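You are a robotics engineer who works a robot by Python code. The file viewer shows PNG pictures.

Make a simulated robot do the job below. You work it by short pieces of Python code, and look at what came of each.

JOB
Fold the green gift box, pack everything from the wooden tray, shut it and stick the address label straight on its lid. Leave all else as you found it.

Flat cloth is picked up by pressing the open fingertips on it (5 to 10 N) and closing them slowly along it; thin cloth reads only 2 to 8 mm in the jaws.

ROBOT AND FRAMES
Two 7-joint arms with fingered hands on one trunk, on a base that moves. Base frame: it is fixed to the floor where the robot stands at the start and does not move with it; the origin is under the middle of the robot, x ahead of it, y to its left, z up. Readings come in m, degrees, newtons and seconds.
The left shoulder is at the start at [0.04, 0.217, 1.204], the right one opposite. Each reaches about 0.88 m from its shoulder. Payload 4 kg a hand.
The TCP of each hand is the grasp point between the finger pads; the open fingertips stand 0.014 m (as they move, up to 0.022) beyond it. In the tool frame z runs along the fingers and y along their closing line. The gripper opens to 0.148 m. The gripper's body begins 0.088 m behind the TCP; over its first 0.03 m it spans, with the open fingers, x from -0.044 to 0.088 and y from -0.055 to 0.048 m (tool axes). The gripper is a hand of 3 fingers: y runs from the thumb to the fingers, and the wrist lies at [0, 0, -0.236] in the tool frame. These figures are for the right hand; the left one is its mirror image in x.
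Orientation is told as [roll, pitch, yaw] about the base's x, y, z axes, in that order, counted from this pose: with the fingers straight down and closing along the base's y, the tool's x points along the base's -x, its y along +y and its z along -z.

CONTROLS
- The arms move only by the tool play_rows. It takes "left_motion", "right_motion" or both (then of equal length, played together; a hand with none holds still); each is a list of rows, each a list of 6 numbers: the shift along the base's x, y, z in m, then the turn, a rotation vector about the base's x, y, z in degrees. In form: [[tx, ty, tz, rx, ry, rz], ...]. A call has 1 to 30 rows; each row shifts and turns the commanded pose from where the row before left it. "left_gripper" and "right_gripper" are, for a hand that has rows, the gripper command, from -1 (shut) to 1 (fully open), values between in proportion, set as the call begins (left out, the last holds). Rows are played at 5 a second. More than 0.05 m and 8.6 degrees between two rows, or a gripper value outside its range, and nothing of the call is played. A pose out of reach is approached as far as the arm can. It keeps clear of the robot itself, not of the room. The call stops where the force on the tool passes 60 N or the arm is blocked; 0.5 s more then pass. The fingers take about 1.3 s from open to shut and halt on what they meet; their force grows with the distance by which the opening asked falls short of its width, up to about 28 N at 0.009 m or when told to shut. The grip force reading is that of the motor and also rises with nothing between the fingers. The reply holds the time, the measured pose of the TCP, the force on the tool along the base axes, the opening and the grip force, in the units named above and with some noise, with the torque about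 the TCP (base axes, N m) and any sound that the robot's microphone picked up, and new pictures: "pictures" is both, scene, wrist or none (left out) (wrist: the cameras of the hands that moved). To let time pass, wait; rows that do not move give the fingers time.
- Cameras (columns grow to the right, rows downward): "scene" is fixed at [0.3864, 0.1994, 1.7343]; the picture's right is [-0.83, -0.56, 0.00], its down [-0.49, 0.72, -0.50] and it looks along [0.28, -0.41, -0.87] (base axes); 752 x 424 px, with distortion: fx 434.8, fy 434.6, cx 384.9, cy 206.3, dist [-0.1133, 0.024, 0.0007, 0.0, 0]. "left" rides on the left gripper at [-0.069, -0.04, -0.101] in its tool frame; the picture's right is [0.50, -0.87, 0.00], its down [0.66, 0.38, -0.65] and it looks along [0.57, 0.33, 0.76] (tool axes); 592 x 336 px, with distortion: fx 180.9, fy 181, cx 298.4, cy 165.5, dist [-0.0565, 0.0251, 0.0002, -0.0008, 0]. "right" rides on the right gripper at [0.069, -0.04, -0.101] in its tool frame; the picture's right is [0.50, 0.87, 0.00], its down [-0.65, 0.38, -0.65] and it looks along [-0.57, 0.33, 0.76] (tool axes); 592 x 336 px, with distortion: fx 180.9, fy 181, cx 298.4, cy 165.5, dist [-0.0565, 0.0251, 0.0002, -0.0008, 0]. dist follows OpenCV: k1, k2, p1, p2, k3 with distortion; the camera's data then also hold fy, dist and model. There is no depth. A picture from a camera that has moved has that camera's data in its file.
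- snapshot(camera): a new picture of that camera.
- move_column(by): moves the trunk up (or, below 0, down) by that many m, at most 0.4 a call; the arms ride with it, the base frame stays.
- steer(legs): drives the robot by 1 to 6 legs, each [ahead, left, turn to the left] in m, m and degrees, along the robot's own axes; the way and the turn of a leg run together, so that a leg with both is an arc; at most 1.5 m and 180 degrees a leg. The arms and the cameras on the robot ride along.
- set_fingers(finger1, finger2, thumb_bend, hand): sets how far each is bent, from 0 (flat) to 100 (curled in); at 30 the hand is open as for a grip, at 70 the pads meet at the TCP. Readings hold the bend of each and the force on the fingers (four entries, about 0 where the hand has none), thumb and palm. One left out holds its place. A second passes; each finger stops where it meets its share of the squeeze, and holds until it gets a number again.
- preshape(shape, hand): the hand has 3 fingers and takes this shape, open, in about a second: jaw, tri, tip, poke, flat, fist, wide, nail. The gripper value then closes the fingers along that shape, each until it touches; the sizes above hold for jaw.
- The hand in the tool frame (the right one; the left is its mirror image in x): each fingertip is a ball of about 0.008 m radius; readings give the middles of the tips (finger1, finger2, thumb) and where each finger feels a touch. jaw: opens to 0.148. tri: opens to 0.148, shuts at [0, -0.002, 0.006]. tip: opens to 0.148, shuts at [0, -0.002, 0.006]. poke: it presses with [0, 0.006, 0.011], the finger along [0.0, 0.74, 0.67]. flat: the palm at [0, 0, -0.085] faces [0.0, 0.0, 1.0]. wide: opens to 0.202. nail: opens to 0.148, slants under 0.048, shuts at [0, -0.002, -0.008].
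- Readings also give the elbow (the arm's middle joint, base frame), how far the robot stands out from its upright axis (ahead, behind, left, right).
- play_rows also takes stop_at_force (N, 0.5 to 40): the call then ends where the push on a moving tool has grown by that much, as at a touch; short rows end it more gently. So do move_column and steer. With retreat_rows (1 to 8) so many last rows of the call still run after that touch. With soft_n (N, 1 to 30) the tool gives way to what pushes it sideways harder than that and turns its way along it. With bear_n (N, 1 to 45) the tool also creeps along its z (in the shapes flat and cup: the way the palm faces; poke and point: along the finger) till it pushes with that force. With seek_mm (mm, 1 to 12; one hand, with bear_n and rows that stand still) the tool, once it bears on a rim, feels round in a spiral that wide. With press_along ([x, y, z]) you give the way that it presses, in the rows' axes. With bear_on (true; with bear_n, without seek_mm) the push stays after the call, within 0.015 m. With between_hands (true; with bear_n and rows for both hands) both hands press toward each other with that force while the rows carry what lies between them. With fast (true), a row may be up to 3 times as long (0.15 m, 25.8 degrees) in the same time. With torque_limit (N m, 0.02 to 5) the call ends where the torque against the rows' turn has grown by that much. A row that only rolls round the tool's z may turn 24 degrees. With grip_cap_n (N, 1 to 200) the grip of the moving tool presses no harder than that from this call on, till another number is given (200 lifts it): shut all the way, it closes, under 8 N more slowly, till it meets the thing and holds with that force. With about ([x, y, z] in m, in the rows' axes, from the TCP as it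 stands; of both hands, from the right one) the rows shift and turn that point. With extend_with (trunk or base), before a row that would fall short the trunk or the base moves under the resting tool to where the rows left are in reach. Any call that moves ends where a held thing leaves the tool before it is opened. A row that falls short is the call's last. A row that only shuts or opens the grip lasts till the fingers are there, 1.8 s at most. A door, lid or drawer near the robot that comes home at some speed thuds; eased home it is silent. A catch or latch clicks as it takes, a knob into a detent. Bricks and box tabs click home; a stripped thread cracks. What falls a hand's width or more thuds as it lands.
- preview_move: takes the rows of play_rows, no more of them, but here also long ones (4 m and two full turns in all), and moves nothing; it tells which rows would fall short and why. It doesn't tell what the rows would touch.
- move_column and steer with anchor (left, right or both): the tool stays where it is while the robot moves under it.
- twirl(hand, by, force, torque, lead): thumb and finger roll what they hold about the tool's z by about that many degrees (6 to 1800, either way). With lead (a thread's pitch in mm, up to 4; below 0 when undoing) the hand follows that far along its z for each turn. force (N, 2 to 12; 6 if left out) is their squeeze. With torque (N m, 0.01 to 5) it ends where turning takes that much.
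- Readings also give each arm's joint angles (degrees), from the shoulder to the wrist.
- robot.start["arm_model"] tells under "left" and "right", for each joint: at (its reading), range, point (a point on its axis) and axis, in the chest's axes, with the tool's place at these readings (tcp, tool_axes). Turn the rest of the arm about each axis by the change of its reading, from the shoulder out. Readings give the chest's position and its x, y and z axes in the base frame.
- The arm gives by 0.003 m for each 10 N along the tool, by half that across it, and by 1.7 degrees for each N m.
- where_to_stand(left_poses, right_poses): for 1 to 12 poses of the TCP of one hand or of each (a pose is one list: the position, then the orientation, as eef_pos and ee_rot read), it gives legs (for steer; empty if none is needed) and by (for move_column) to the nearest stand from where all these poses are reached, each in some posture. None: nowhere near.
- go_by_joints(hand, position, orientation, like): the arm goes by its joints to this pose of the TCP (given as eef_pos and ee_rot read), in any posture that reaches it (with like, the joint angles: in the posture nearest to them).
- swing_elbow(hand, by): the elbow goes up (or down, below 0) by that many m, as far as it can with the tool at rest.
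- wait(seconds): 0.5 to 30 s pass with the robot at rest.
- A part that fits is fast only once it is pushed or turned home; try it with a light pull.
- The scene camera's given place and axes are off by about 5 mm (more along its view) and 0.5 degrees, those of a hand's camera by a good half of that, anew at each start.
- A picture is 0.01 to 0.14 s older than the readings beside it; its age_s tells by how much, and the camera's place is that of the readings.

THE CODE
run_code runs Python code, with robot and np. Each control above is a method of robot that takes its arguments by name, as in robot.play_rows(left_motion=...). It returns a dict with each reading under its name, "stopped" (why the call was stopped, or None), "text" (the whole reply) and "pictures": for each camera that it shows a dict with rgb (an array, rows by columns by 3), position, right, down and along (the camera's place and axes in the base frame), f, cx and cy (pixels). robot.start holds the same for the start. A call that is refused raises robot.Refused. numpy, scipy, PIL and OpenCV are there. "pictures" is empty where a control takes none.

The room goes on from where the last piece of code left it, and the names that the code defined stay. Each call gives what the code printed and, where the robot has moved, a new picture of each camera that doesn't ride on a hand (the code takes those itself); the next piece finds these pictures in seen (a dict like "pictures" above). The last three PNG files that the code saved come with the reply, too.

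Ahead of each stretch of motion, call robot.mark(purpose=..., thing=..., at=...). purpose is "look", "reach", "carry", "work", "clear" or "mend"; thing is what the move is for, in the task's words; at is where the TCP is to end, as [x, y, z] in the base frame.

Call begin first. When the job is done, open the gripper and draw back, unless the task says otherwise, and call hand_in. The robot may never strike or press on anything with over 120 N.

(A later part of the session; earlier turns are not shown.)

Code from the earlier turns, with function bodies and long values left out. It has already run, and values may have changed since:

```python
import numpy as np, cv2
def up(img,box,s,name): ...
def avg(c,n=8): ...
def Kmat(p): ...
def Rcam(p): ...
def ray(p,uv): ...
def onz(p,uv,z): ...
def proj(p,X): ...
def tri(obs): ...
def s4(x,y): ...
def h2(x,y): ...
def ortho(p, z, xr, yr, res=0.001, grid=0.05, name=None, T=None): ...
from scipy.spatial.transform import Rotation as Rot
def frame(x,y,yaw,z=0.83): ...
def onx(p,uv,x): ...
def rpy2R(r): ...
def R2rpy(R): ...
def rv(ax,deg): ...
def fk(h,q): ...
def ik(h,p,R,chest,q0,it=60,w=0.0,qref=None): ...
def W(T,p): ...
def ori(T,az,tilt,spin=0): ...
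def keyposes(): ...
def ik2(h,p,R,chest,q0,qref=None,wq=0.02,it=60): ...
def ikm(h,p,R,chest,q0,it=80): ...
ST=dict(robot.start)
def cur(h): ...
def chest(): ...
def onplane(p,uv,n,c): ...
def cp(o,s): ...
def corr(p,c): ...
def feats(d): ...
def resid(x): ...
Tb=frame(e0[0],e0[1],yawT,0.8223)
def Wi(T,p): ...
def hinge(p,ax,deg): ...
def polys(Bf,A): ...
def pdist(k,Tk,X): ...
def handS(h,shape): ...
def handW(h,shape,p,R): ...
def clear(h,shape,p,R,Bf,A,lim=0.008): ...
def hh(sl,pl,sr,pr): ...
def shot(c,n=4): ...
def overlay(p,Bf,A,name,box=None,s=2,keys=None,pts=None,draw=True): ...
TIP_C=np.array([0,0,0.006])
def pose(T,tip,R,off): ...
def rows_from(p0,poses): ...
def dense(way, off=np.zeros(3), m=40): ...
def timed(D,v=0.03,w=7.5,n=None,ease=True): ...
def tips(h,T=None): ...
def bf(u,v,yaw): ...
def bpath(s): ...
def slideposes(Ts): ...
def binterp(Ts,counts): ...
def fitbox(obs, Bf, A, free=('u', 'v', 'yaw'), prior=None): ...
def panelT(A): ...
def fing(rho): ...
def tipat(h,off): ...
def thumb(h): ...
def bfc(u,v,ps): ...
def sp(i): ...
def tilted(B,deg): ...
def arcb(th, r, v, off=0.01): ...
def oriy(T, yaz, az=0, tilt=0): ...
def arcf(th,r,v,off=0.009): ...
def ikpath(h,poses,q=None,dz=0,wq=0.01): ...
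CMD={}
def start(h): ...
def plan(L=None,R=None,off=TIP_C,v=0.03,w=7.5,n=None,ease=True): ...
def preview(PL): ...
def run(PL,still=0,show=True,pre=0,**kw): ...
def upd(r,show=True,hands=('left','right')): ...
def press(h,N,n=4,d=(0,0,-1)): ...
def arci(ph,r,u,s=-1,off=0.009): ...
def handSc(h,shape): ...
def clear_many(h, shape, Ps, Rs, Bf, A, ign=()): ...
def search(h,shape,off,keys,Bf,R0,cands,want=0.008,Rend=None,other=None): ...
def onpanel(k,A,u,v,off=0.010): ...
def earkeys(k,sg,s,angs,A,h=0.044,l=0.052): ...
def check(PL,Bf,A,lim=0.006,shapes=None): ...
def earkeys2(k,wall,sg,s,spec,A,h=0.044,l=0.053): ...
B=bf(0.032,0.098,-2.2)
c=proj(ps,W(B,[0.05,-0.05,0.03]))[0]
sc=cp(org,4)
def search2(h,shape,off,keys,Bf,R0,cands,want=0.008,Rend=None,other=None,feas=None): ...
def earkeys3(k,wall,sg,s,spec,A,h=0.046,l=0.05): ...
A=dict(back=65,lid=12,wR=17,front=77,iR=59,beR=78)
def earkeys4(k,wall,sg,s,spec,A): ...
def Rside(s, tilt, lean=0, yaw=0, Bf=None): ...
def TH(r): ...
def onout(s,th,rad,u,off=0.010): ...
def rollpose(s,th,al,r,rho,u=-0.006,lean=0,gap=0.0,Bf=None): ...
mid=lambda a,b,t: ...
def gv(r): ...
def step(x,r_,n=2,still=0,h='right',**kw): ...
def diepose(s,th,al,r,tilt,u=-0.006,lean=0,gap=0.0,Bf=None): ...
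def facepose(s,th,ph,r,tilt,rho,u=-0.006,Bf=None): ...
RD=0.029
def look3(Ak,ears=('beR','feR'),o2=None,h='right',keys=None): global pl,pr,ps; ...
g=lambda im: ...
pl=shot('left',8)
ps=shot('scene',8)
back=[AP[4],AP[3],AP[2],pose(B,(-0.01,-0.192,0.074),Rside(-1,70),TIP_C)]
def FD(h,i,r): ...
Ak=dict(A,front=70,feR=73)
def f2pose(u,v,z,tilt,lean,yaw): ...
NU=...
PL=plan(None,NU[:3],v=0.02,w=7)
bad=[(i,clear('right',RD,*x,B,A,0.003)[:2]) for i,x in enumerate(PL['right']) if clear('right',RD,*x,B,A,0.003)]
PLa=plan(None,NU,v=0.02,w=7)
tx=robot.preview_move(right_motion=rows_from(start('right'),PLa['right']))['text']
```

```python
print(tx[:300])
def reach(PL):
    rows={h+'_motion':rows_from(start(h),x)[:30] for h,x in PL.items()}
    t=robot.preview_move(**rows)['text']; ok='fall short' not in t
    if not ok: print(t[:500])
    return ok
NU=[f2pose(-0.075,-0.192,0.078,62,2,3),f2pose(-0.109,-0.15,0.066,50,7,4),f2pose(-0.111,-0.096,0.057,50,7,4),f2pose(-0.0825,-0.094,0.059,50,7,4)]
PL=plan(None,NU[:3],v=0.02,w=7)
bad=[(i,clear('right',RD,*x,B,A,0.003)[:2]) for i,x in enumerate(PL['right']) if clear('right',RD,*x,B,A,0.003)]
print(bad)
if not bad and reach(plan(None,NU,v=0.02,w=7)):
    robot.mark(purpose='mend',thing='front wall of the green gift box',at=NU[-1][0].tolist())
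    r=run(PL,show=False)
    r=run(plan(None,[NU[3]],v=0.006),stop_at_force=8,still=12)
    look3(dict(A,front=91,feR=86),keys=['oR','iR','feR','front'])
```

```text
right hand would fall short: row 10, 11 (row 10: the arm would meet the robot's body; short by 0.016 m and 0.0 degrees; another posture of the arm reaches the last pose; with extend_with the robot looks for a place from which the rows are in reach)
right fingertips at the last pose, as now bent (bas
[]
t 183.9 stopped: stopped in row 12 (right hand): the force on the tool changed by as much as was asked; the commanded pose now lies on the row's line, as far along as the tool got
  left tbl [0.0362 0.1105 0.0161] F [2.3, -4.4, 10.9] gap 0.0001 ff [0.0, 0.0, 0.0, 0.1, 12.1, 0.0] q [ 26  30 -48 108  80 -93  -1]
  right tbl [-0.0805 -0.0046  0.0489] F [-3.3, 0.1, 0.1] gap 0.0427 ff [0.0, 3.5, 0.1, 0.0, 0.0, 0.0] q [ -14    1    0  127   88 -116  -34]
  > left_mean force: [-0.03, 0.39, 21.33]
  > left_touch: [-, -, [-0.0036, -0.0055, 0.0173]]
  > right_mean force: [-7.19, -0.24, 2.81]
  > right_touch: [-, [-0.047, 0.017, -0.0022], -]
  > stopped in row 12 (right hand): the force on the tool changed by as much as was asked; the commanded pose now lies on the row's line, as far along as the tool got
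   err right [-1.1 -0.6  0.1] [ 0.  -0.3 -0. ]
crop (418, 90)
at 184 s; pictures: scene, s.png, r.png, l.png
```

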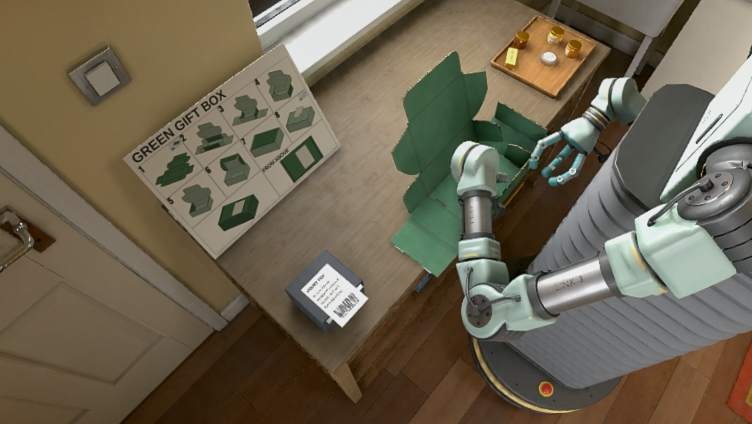

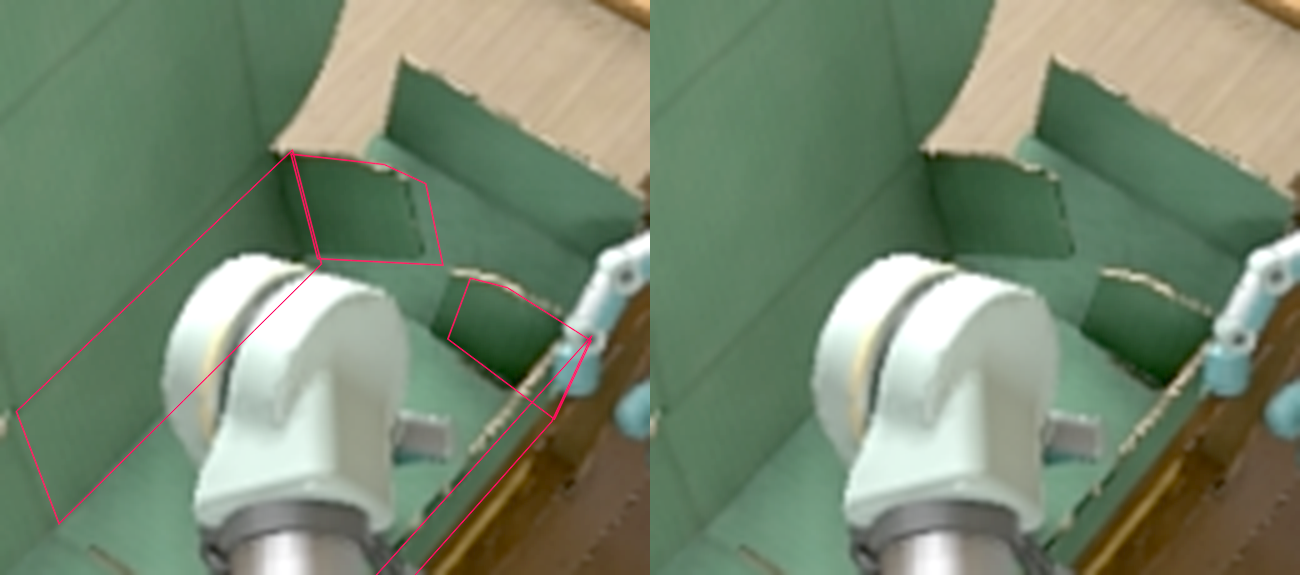

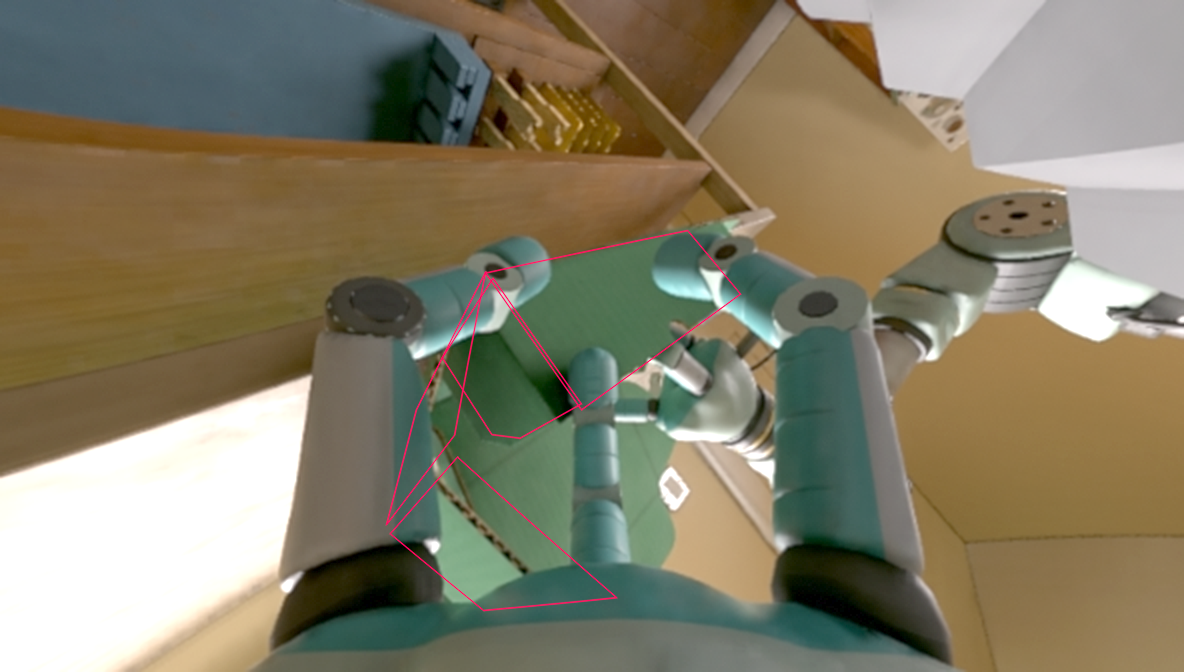

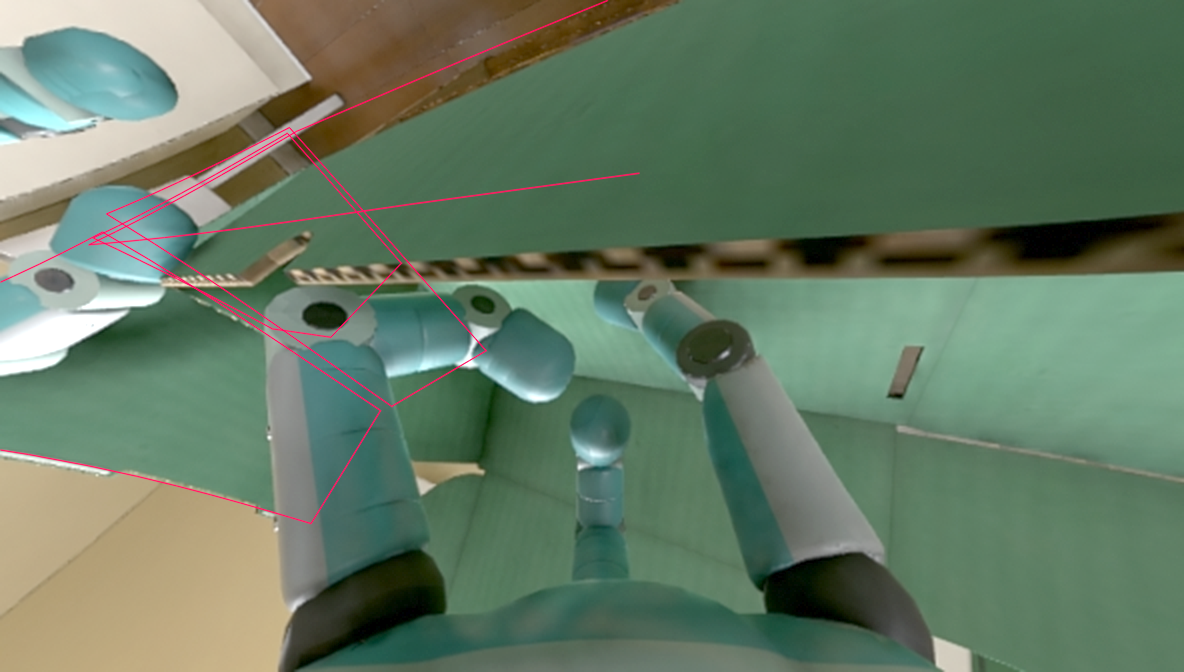

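```python
overlay(ps,B,dict(A,front=91,feR=88),'s.png',box=(int(c[0]-130),int(c[1]-110),int(c[0]+130),int(c[1]+110)),s=4,draw=False)
s5=cp((418,90),5)
obs=[(ps,s5(275,150),'back',(0.147,-0.1087)),(ps,s5(424,254),'beR',(0.078,-0.1778)),(ps,s5(432,328),'feR',(-0.078,-0.1778)),(ps,s5(403,58),'iR',(0.068,-0.2618)),(ps,s5(453,270),'feR',(-0.129,-0.1778)),(ps,s5(388,135),'iR',(0.071,-0.1917)),
(pl,h2(900,428),'base',(0.074,0.1107)),(pl,h2(905,372),'base',(0.039,0.1055)),(pl,h2(483,470),'back',(0.147,-0.1087)),(pl,h2(497,385),'base',(0.074,-0.1087),(0.074,0.1087))]
Bn,An=fitbox(obs,B,dict(A,front=91,feR=88),free=('u','v','yaw','back','front','beR','feR','oR','iR'))
overlay(ps,Bn,An,'s2.png',box=(int(c[0]-130),int(c[1]-110),int(c[0]+130),int(c[1]+110)),s=4)
overlay(pl,Bn,An,'l.png',s=2)
```

```text
{'u': (0.0418, 0.0008), 'v': (0.0988, 0.0008), 'yaw': (1.2, 0.4), 'back': (66.0, 1.3), 'front': (81.4, 2.0), 'beR': (72.6, 2.5), 'feR': (93.4, 2.1), 'oR': (19.5, 3.4), 'iR': (78.1, 2.5)} res [-3.8  0.6 -2.4  1.1 -4.1  1.2 -0.1 -0.1  0.2 -0.6 -1.7  1.8  0.2  1.1
 -0.5 -0.8  0.7 -3.6 13.1]
at 184 s; pictures: s.png, s2.png, l.png
```

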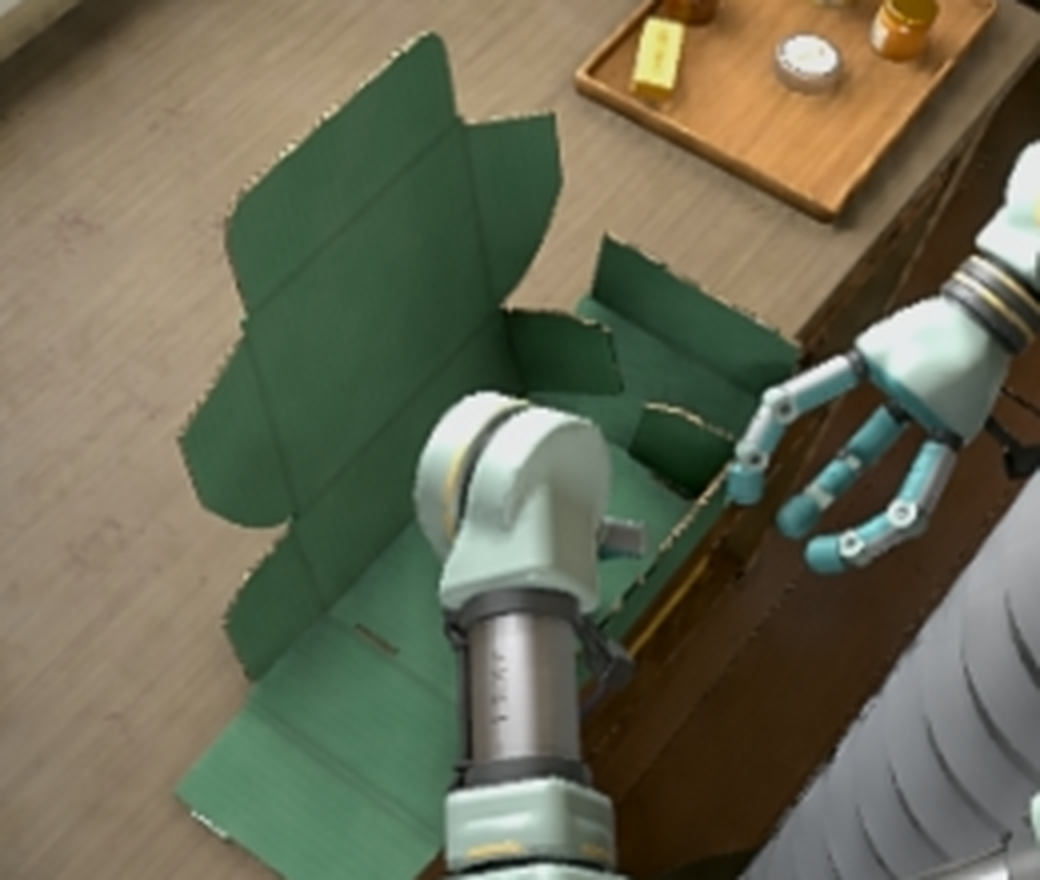

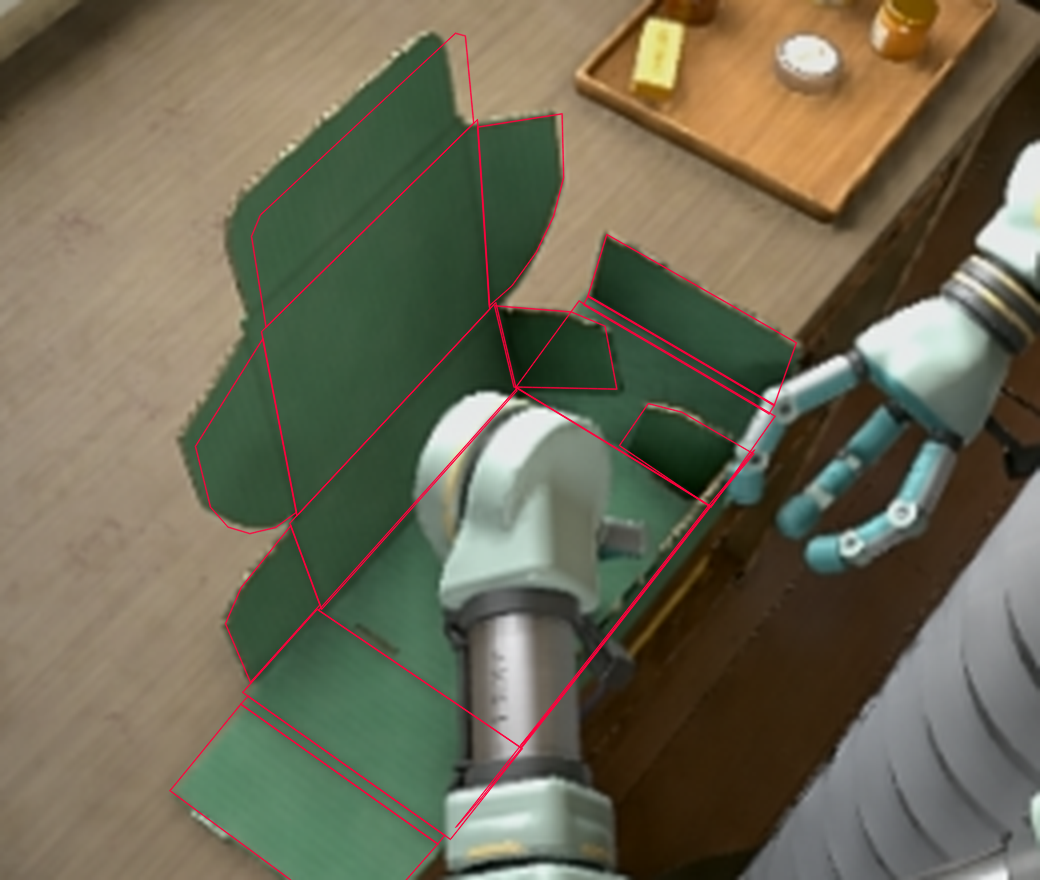

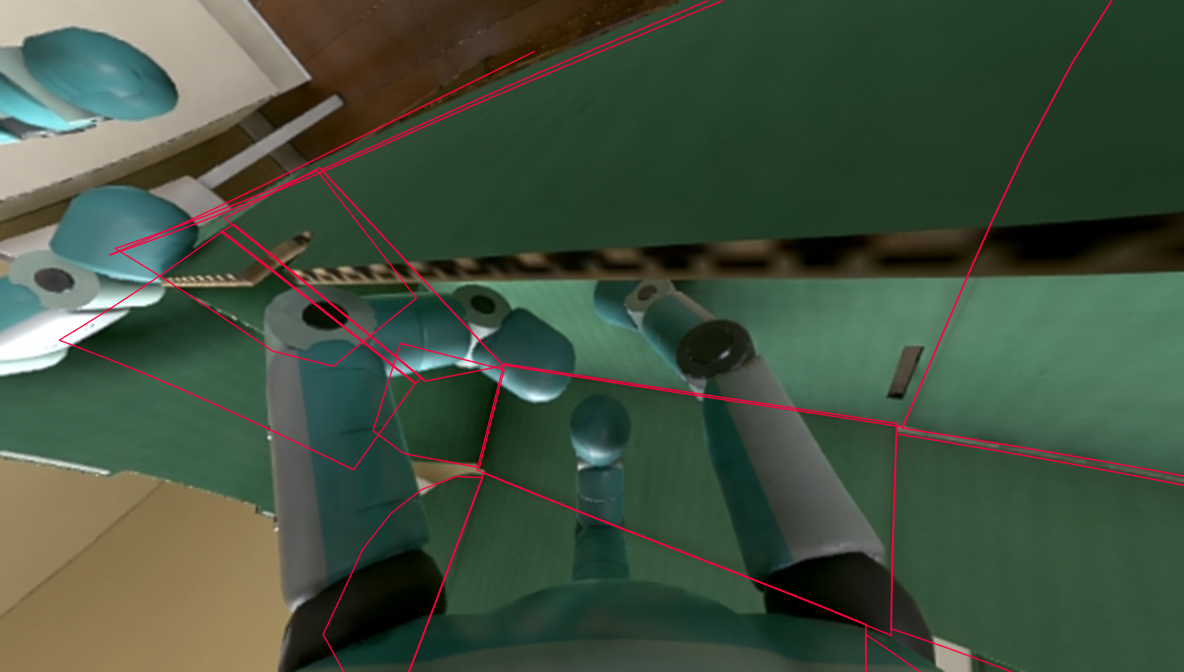

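```python
xw=pose(B,(-0.005,-0.215,0.078),Rside(-1,70),TIP_C)
PL=plan(None,[NU[2],f2pose(-0.109,-0.16,0.066,50,7,4),f2pose(-0.07,-0.205,0.08,62,2,3),xw],v=0.02,w=7)
robot.mark(purpose='clear',thing='front wall of the green gift box',at=xw[0].tolist())
if reach(PL): r=run(PL)
ps=shot('scene',6); pr=shot('right',3); pl=shot('left',3)
overlay(ps,B,A,'s.png',box=(int(c[0]-130),int(c[1]-110),int(c[0]+130),int(c[1]+110)),s=4)
overlay(pr,B,A,'r.png',s=2,draw=False)
overlay(pl,B,A,'l.png',s=2)
```

```text
t 187.5 stopped: None
  left tbl [0.034  0.1131 0.0132] F [1.6, 1.6, 3.3] gap 0.0001 ff [0.1, 0.0, 0.1, 0.0, 4.1, 0.0] q [ 25  30 -48 108  79 -93  -1]
  right tbl [ 0.0179 -0.1234  0.0799] F [-0.2, -0.4, -0.4] gap 0.0427 ff [0.0, 0.0, 0.0, 0.0, 0.0, 0.1] q [   5   22    5   92  130 -115  -43]
  > left_touch: [-, -, [-0.0011, -0.0026, 0.0121]]
   err right [-0.6 -1.1 -0.2] [ 0.   0.2 -0.1]
at 187 s; pictures: scene, s.png, r.png, l.png
```

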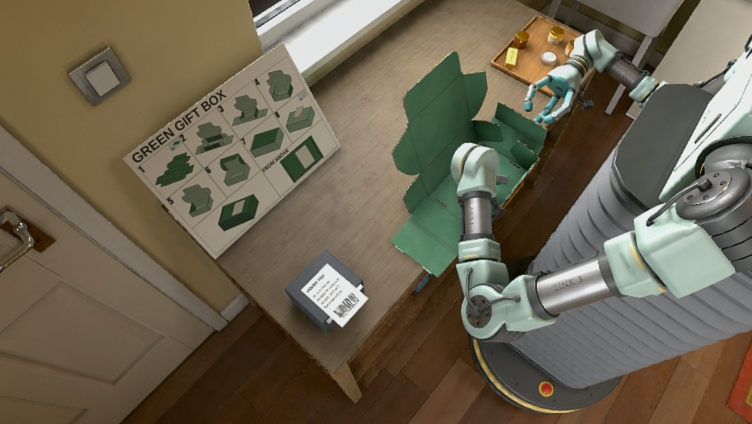

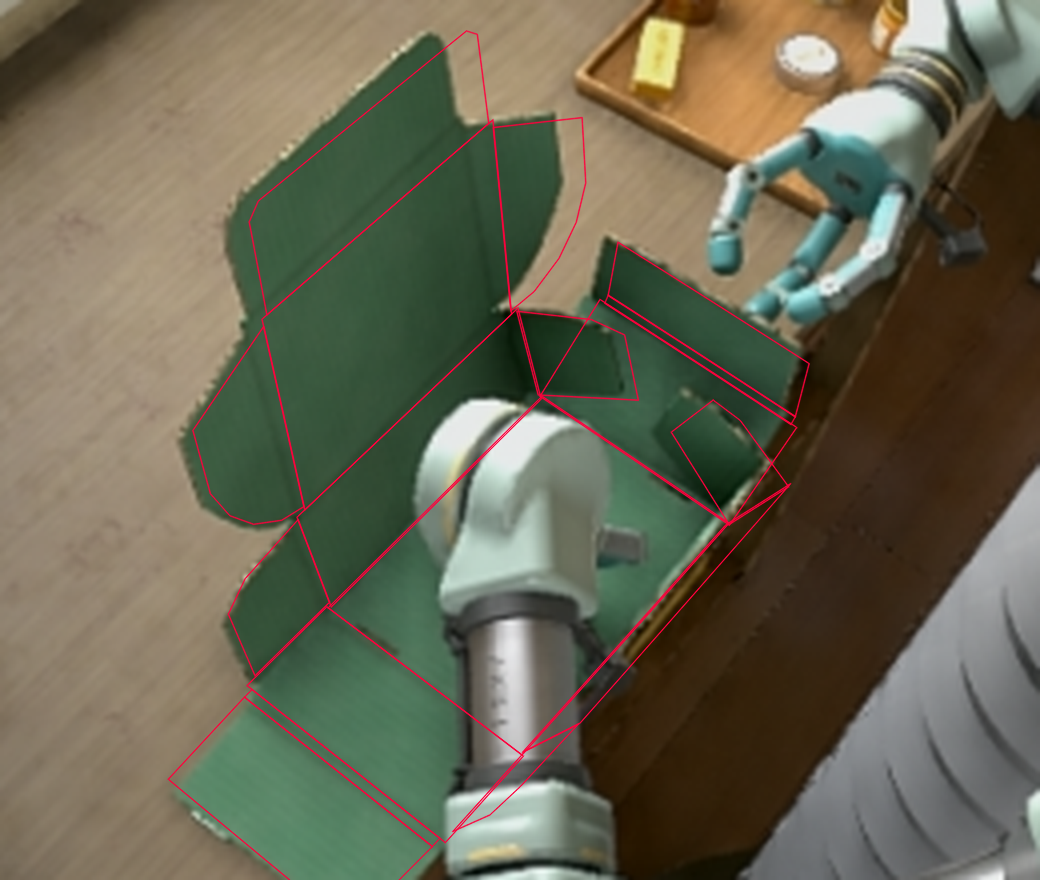

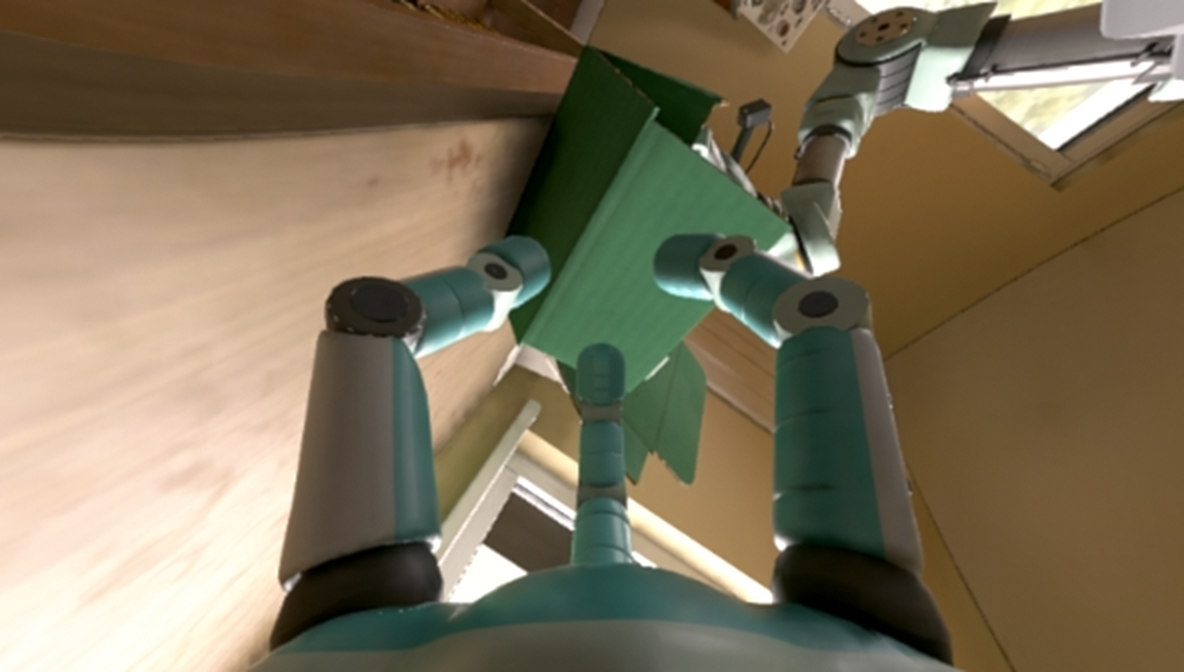

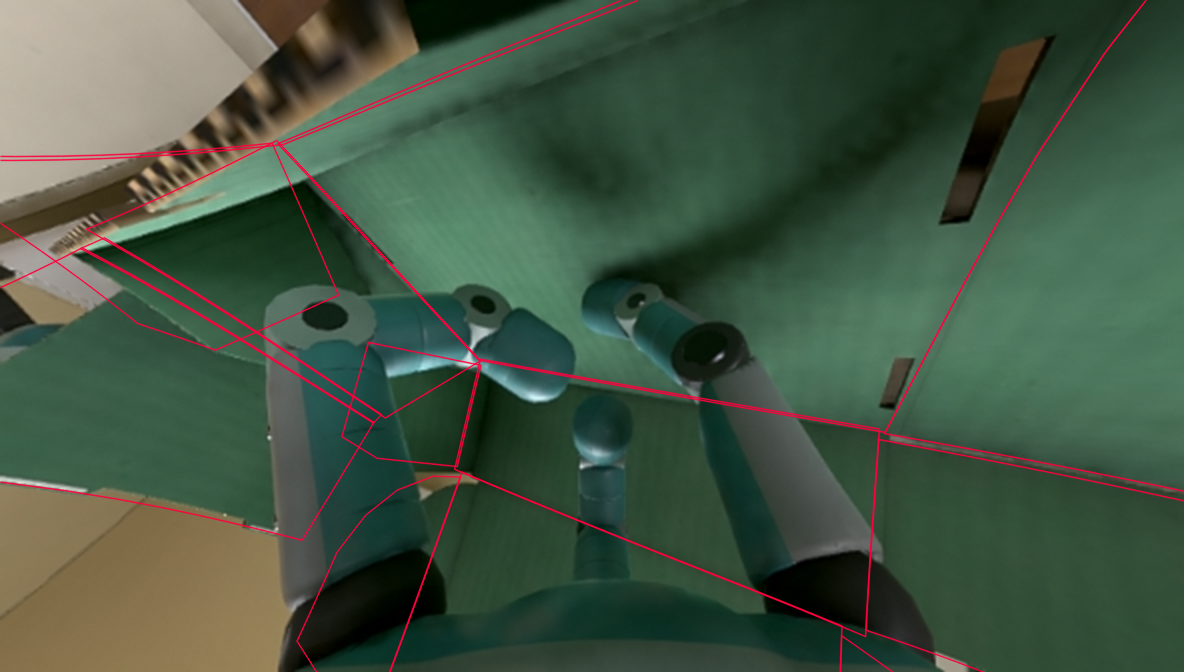

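```python
obs=[(pl,h2(998,128),'base',(-0.039,0.1055)),(pl,h2(897,383),'base',(0.039,0.1055)),(pl,h2(888,437),'base',(0.074,0.1097)),(pl,h2(368,238),'base',(-0.06,-0.1055),(0.06,-0.1055)),(pl,h2(472,477),'back',(0.147,-0.1087)),(pl,h2(750,410),'base',(0.074,-0.1087),(0.074,0.1087)),(pl,h2(585,390),'base',(0.074,-0.1087),(0.074,0.1087)),
(ps,sc(177,795),'iL',(0.068,0.2618)),(ps,sc(378,638),'base',(0.039,0.1055)),(ps,sc(498,312),'back',(0.147,-0.1087)),(ps,sc(224,624),'beL',(0.129,0.1778)),(ps,sc(182,440),'wL',(0.262,0.165)),(ps,sc(554,115),'wR',(0.262,-0.165)),(ps,sc(466,126),'lid',(0.291,-0.1018)),(ps,sc(608,238),'iR',(0.068,-0.2618)),(ps,sc(800,352),'iR',(-0.068,-0.2618)),(pr,h2(657,108),'oR',(-0.075,-0.1848)),(pr,h2(717,102),'front',(-0.147,-0.1087)),(pr,h2(588,48),'base',(-0.075,-0.1107)),(ps,sc(690,392),'feR',(-0.129,-0.1778)),(ps,sc(654,435),'feR',(-0.078,-0.1778)),(ps,sc(625,392),'beR',(0.078,-0.1778))]
Bn,An=fitbox(obs,B,dict(A,front=80),free=('u','v','yaw','back','front','beR','feR','oR','iR','lid','wR'))
overlay(ps,Bn,An,'s.png',box=(int(c[0]-130),int(c[1]-110),int(c[0]+130),int(c[1]+110)),s=4)
overlay(pl,Bn,An,'l.png',s=2)
overlay(pr,Bn,An,'r.png',s=2,keys=['oR','iR','front'])
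```

```text
{'u': (0.0357, 0.0004), 'v': (0.0984, 0.0004), 'yaw': (0.3, 0.1), 'back': (60.1, 0.9), 'front': (77.9, 0.8), 'beR': (76.6, 2.3), 'feR': (75.1, 1.5), 'oR': (45.5, 0.9), 'iR': (59.7, 1.4), 'lid': (12.4, 1.4), 'wR': (17.2, 2.5)} res [ 0.3  0.3  0.6  1.3  0.9  2.9  0.9  1.  -0.3  0.1  3.3 -1.5 -1.4 -0.5
  0.4 -2.  -1.9 -0.2 -0.9  0.2 -0.5 -0.3 -0.8 -1.7 -2.2 -1.5  0.6 -0.8
  0.   0.3 -0.1 -1.3  1.1 -0.8  1.5 -1.4  0.4 -1.9 -1.1 -0.9  0.3]
at 187 s; pictures: s.png, l.png, r.png
```

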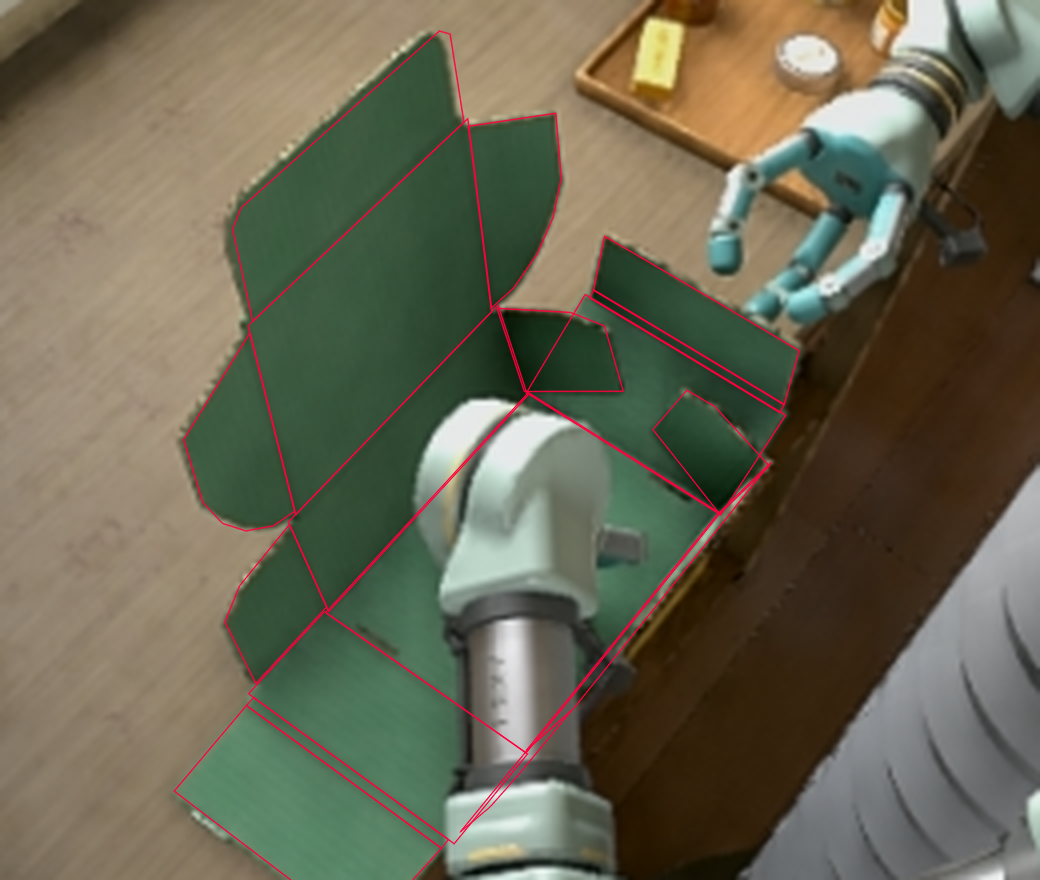

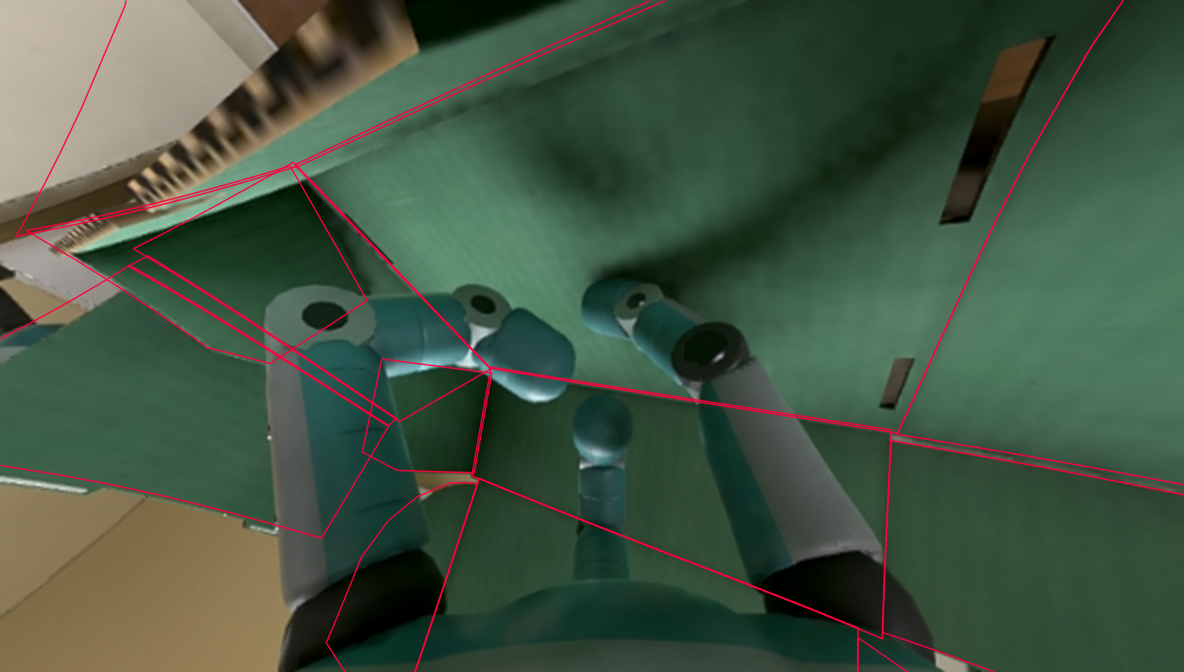

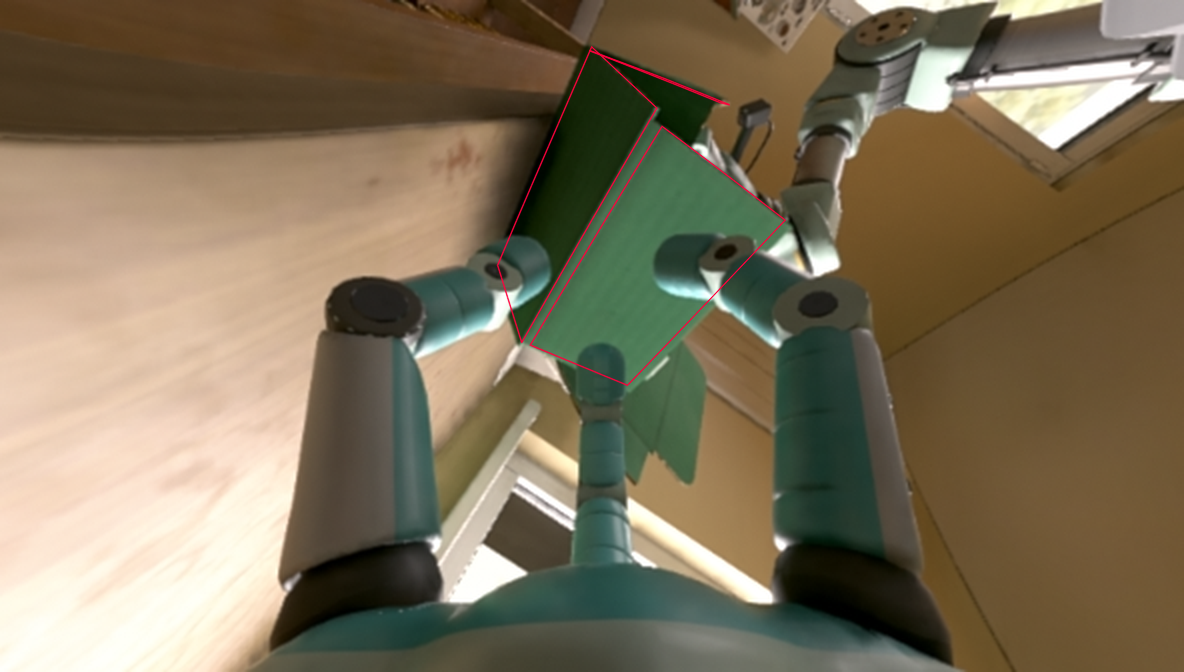

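```python
B=Bn; A=dict(An); A.update(front=78.5,back=61,lid=12)
CMD.pop('left',None)
RH=ori(B,90,56,-28); r1,rt,rc=0.03,0.055,0.03
pH=W(B,(0.0825,0.135,0.05))-RH@FD('left',1,rc); tt=Wi(B,pH+RH@FD('left',2,rt)); pH=pH-B[:3,2]*(tt[2]-0.008)
print('TCP',Wi(B,pH).round(4),'thumb',Wi(B,pH+RH@FD('left',2,rt)).round(4),'f2',Wi(B,pH+RH@FD('left',1,rc)).round(4),Wi(B,pH+RH@FD('left',1,0.082)).round(4))
print(clear('left',[r1,0.082,rt],pH,RH,B,A,0.014)); print(clear('left',[r1,rc,rt],pH,RH,B,dict(A,back=89),0.014))
R0=cur('left')[1]; print(Wi(B,cur('left')[0]),np.degrees(Rot.from_matrix(RH@R0.T).magnitude()))
xo=(W(B,(0.045,0.205,0.072)),RH)
tr=[(W(B,(0.004,0.025,0.035)),R0),(W(B,(0.012,0.10,0.062)),mid(R0,RH,0.35)),(W(B,(0.025,0.165,0.072)),mid(R0,RH,0.75)),xo]
PL=plan(tr,None,v=0.022,w=7); check(PL,B,A,0.010,{'right':RD}); print(reach(PL),len(PL['left'])); print(ikpath('left',tr+[(pH,RH)]))
print('open',clear('left',[r1,0.082,rt],*xo,B,A,0.02))
for t in np.linspace(0,1,6):
    p_=xo[0]*(1-t)+(pH+[0,0,0.008])*t; print(round(t,1),clear('left',[r1,0.082,rt],p_,RH,B,A,0.012))
print('wrist',Wi(Tb,xo[0]+RH@np.array([0,0,-0.236])).round(3))
```

```text
TCP [0.0525 0.1406 0.0516] thumb [0.0267 0.1627 0.008 ] f2 [0.0825 0.135  0.0491] [0.1345 0.134  0.0506]
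[(0, 'oL', 'thtip'), (3, 'oL', 'th3'), (3, 'table', 'thtip'), (10, 'sL', 'th3'), (14, 'iL', 'th3'), (14, 'oL', 'th2'), (14, 'sL', 'th2')]
[(-1, 'beL', 'f23'), (-1, 'beL', 'f2tip'), (0, 'oL', 'thtip'), (3, 'beL', 'f22'), (3, 'oL', 'th3'), (3, 'table', 'thtip'), (10, 'sL', 'th3'), (14, 'iL', 'th3'), (14, 'oL', 'th2'), (14, 'sL', 'th2')]
[-0.00162164  0.01470274  0.01317653] 36.98423226542965
hands (194, 'f12', 'f1tip')
True 11
[([27, 31, -47, 109, 83, -96, 0], 0.0, 0, [0.02, 0.22, 0.25]), ([26, 44, -40, 104, 102, -86, -14], 0.0, 0, [0.04, 0.34, 0.25]), ([26, 49, -37, 89, 125, -84, -31], 0.0, 0, [0.06, 0.44, 0.23]), ([28, 48, -35, 72, 139, -93, -37], 0.0, 0, [0.08, 0.5, 0.2]), ([29, 43, -40, 75, 132, -84, -36], 0.0, 0, [0.09, 0.43, 0.18])]
open []
0.0 []
0.2 []
0.4 []
0.6 []
0.8 [(10, 'oL', 'thtip')]
1.0 [(8, 'oL', 'thtip'), (11, 'oL', 'th3'), (11, 'table', 'thtip')]
wrist [0.079 0.499 0.204]
at 187 s; pictures: scene
```

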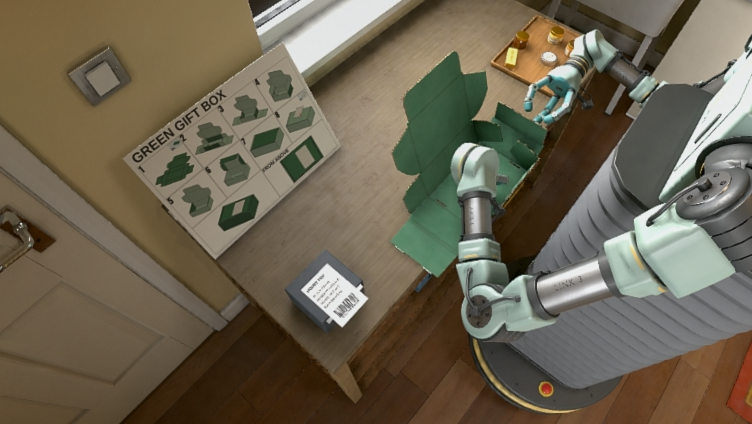

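```python
robot.mark(purpose='reach',thing='back wall of the green gift box',at=pH.tolist())
r=run(PL)
r=upd(robot.set_fingers(finger1=58,finger2=30,thumb_bend=45,hand='left'))
print(ST['left_fingertips'],ST['left_bend'],ST['left_shape']); print(tips('left',B))
ps=shot('scene',4); pl=shot('left',3)
overlay(ps,B,A,'s.png',box=(int(c[0]-190),int(c[1]-110),int(c[0]+110),int(c[1]+170)),s=3.5)
overlay(pl,B,A,'l.png',s=2)
```

```text
t 190.4 stopped: None
  left tbl [0.0812 0.305  0.068 ] F [0.2, 0.4, 0.3] gap 0.0001 ff [0.0, 0.0, 0.1, 0.1, 0.2, 0.0] q [ 27  46 -31  72 138 -96 -36]
  right tbl [ 0.0184 -0.1211  0.0804] F [-0.5, 0.0, 0.1] gap 0.0427 ff [0.0, 0.0, 0.1, 0.0, 0.0, 0.1] q [   5   22    5   92  130 -115  -44]
   err left [ 1.4  1.4 -4. ] [-0.2  0.2  0.2]
t 191.8 stopped: None
  left tbl [0.0814 0.3053 0.0675] F [0.1, 0.7, 0.3] gap 0.0425 ff [0.0, 0.0, 0.1, 0.0, 0.1, 0.0] q [ 27  46 -31  72 138 -96 -36]
  right tbl [ 0.0186 -0.1211  0.0803] F [0.1, 0.4, 0.3] gap 0.0427 ff [0.0, 0.1, 0.1, 0.1, 0.0, 0.0] q [   5   22    5   92  130 -115  -44]
  > left_mean force: [-0.06, 0.02, 0.02]
  > right_mean force: [0.18, -0.09, 0.21]
[[-0.0123, 0.0077, -0.0125], [0.0263, 0.0158, -0.0093], [-0.0001, -0.0457, 0.0068]] [73.0, 62.0, 34.0] fingers
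[[0.0394 0.2101 0.0849]
 [0.0772 0.2136 0.0739]
 [0.0249 0.2234 0.0303]]
at 192 s; pictures: scene, s.png, l.png
```

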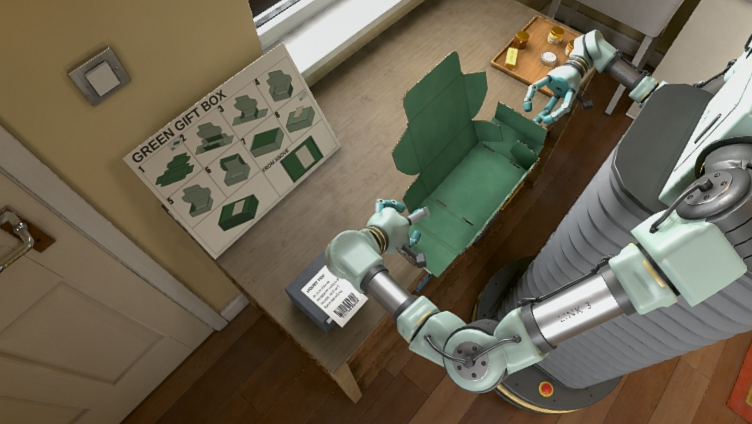

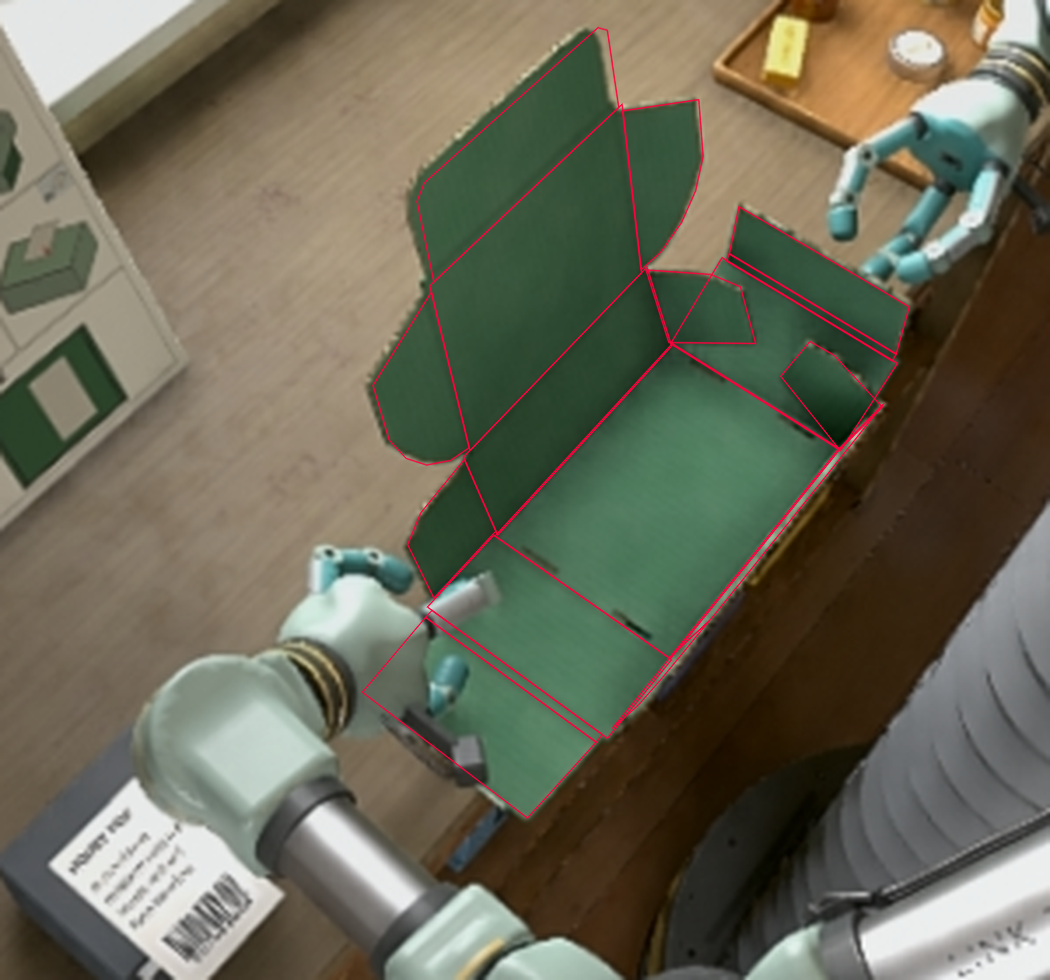

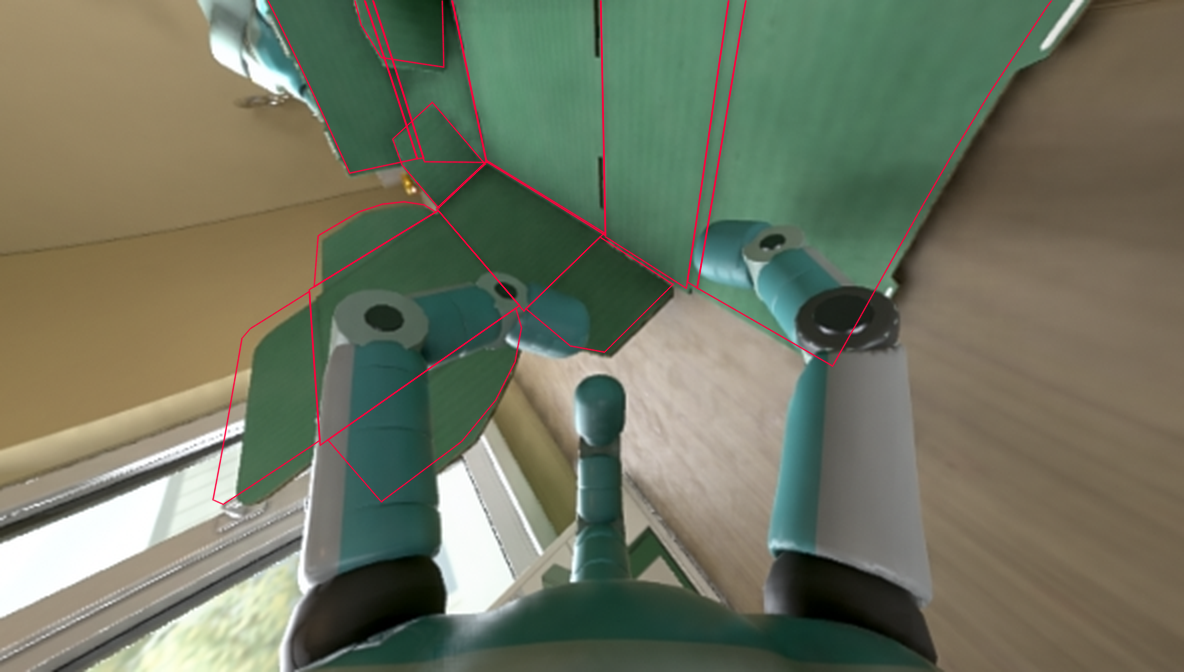

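```python
pl2=shot('left',2)
p_,R_=cur('left')
pts=[p_+R_@np.array(t) for t in ST['left_fingertips']]+[p_+R_@FD('left',i,r_) for i,r_ in enumerate((0.03,0.082,0.055))]
overlay(pl2,B,A,'l.png',s=2,draw=False,pts=pts)
print(ST['text'])
```

```text
time_s: 191.8
left_eef_pos: [0.5891, -0.2046, 0.8913]
left_ee_rot: [52.8, -23.1, -169.4]
left_wrist_force: [0.1, 0.7, 0.3]
left_mean force: [-0.06, 0.02, 0.02]
left_ft_torque: [0.01, -0.02, 0.02]
left_finger_gap: 0.0425
left_grasp_force: 0.1
left_shape: fingers
left_bend: [73.0, 62.0, 34.0]
left_finger forces: [0.0, 0.0, 0.1, 0.0, 0.1, 0.0]
left_fingertips: [[-0.0123, 0.0077, -0.0125], [0.0263, 0.0158, -0.0093], [-0.0001, -0.0457, 0.0068]]
left_joint angles: [26.6, 46.3, -30.7, 72.3, 138.3, -96.3, -35.6]
left_elbow: [0.3359, 0.0261, 1.0857]
right_eef_pos: [0.4795, -0.6215, 0.9041]
right_ee_rot: [69.9, 0.3, -8.7]
right_wrist_force: [0.1, 0.4, 0.3]
right_mean force: [0.18, -0.09, 0.21]
right_ft_torque: [0.01, -0.01, 0.0]
right_finger_gap: 0.0427
right_grasp_force: 0.1
right_shape: jaw
right_bend: [59.0, 58.0, 58.0]
right_finger forces: [0.0, 0.1, 0.1, 0.1, 0.0, 0.0]
right_fingertips: [[0.0259, 0.0133, 0.0064], [-0.0263, 0.0155, 0.0057], [0.0004, -0.0293, 0.0064]]
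right_joint angles: [5.2, 21.6, 4.8, 92.1, 129.8, -115.3, -43.6]
right_elbow: [0.1691, -0.7826, 0.9714]
trunk travel left (down, up): [-0.475, 0.031]
robot x, y, heading: [0.1067, -0.424, -5.8]
stands out: [0.538, 0.276, 0.548, 0.435]
chest position: [0.1113, -0.4213, 1.3037]
chest axes: [[0.9947, -0.1029, -0.0032], [0.1029, 0.9947, -0.0005], [0.0033, 0.0002, 1.0]]
at 192 s; pictures: l.png
```

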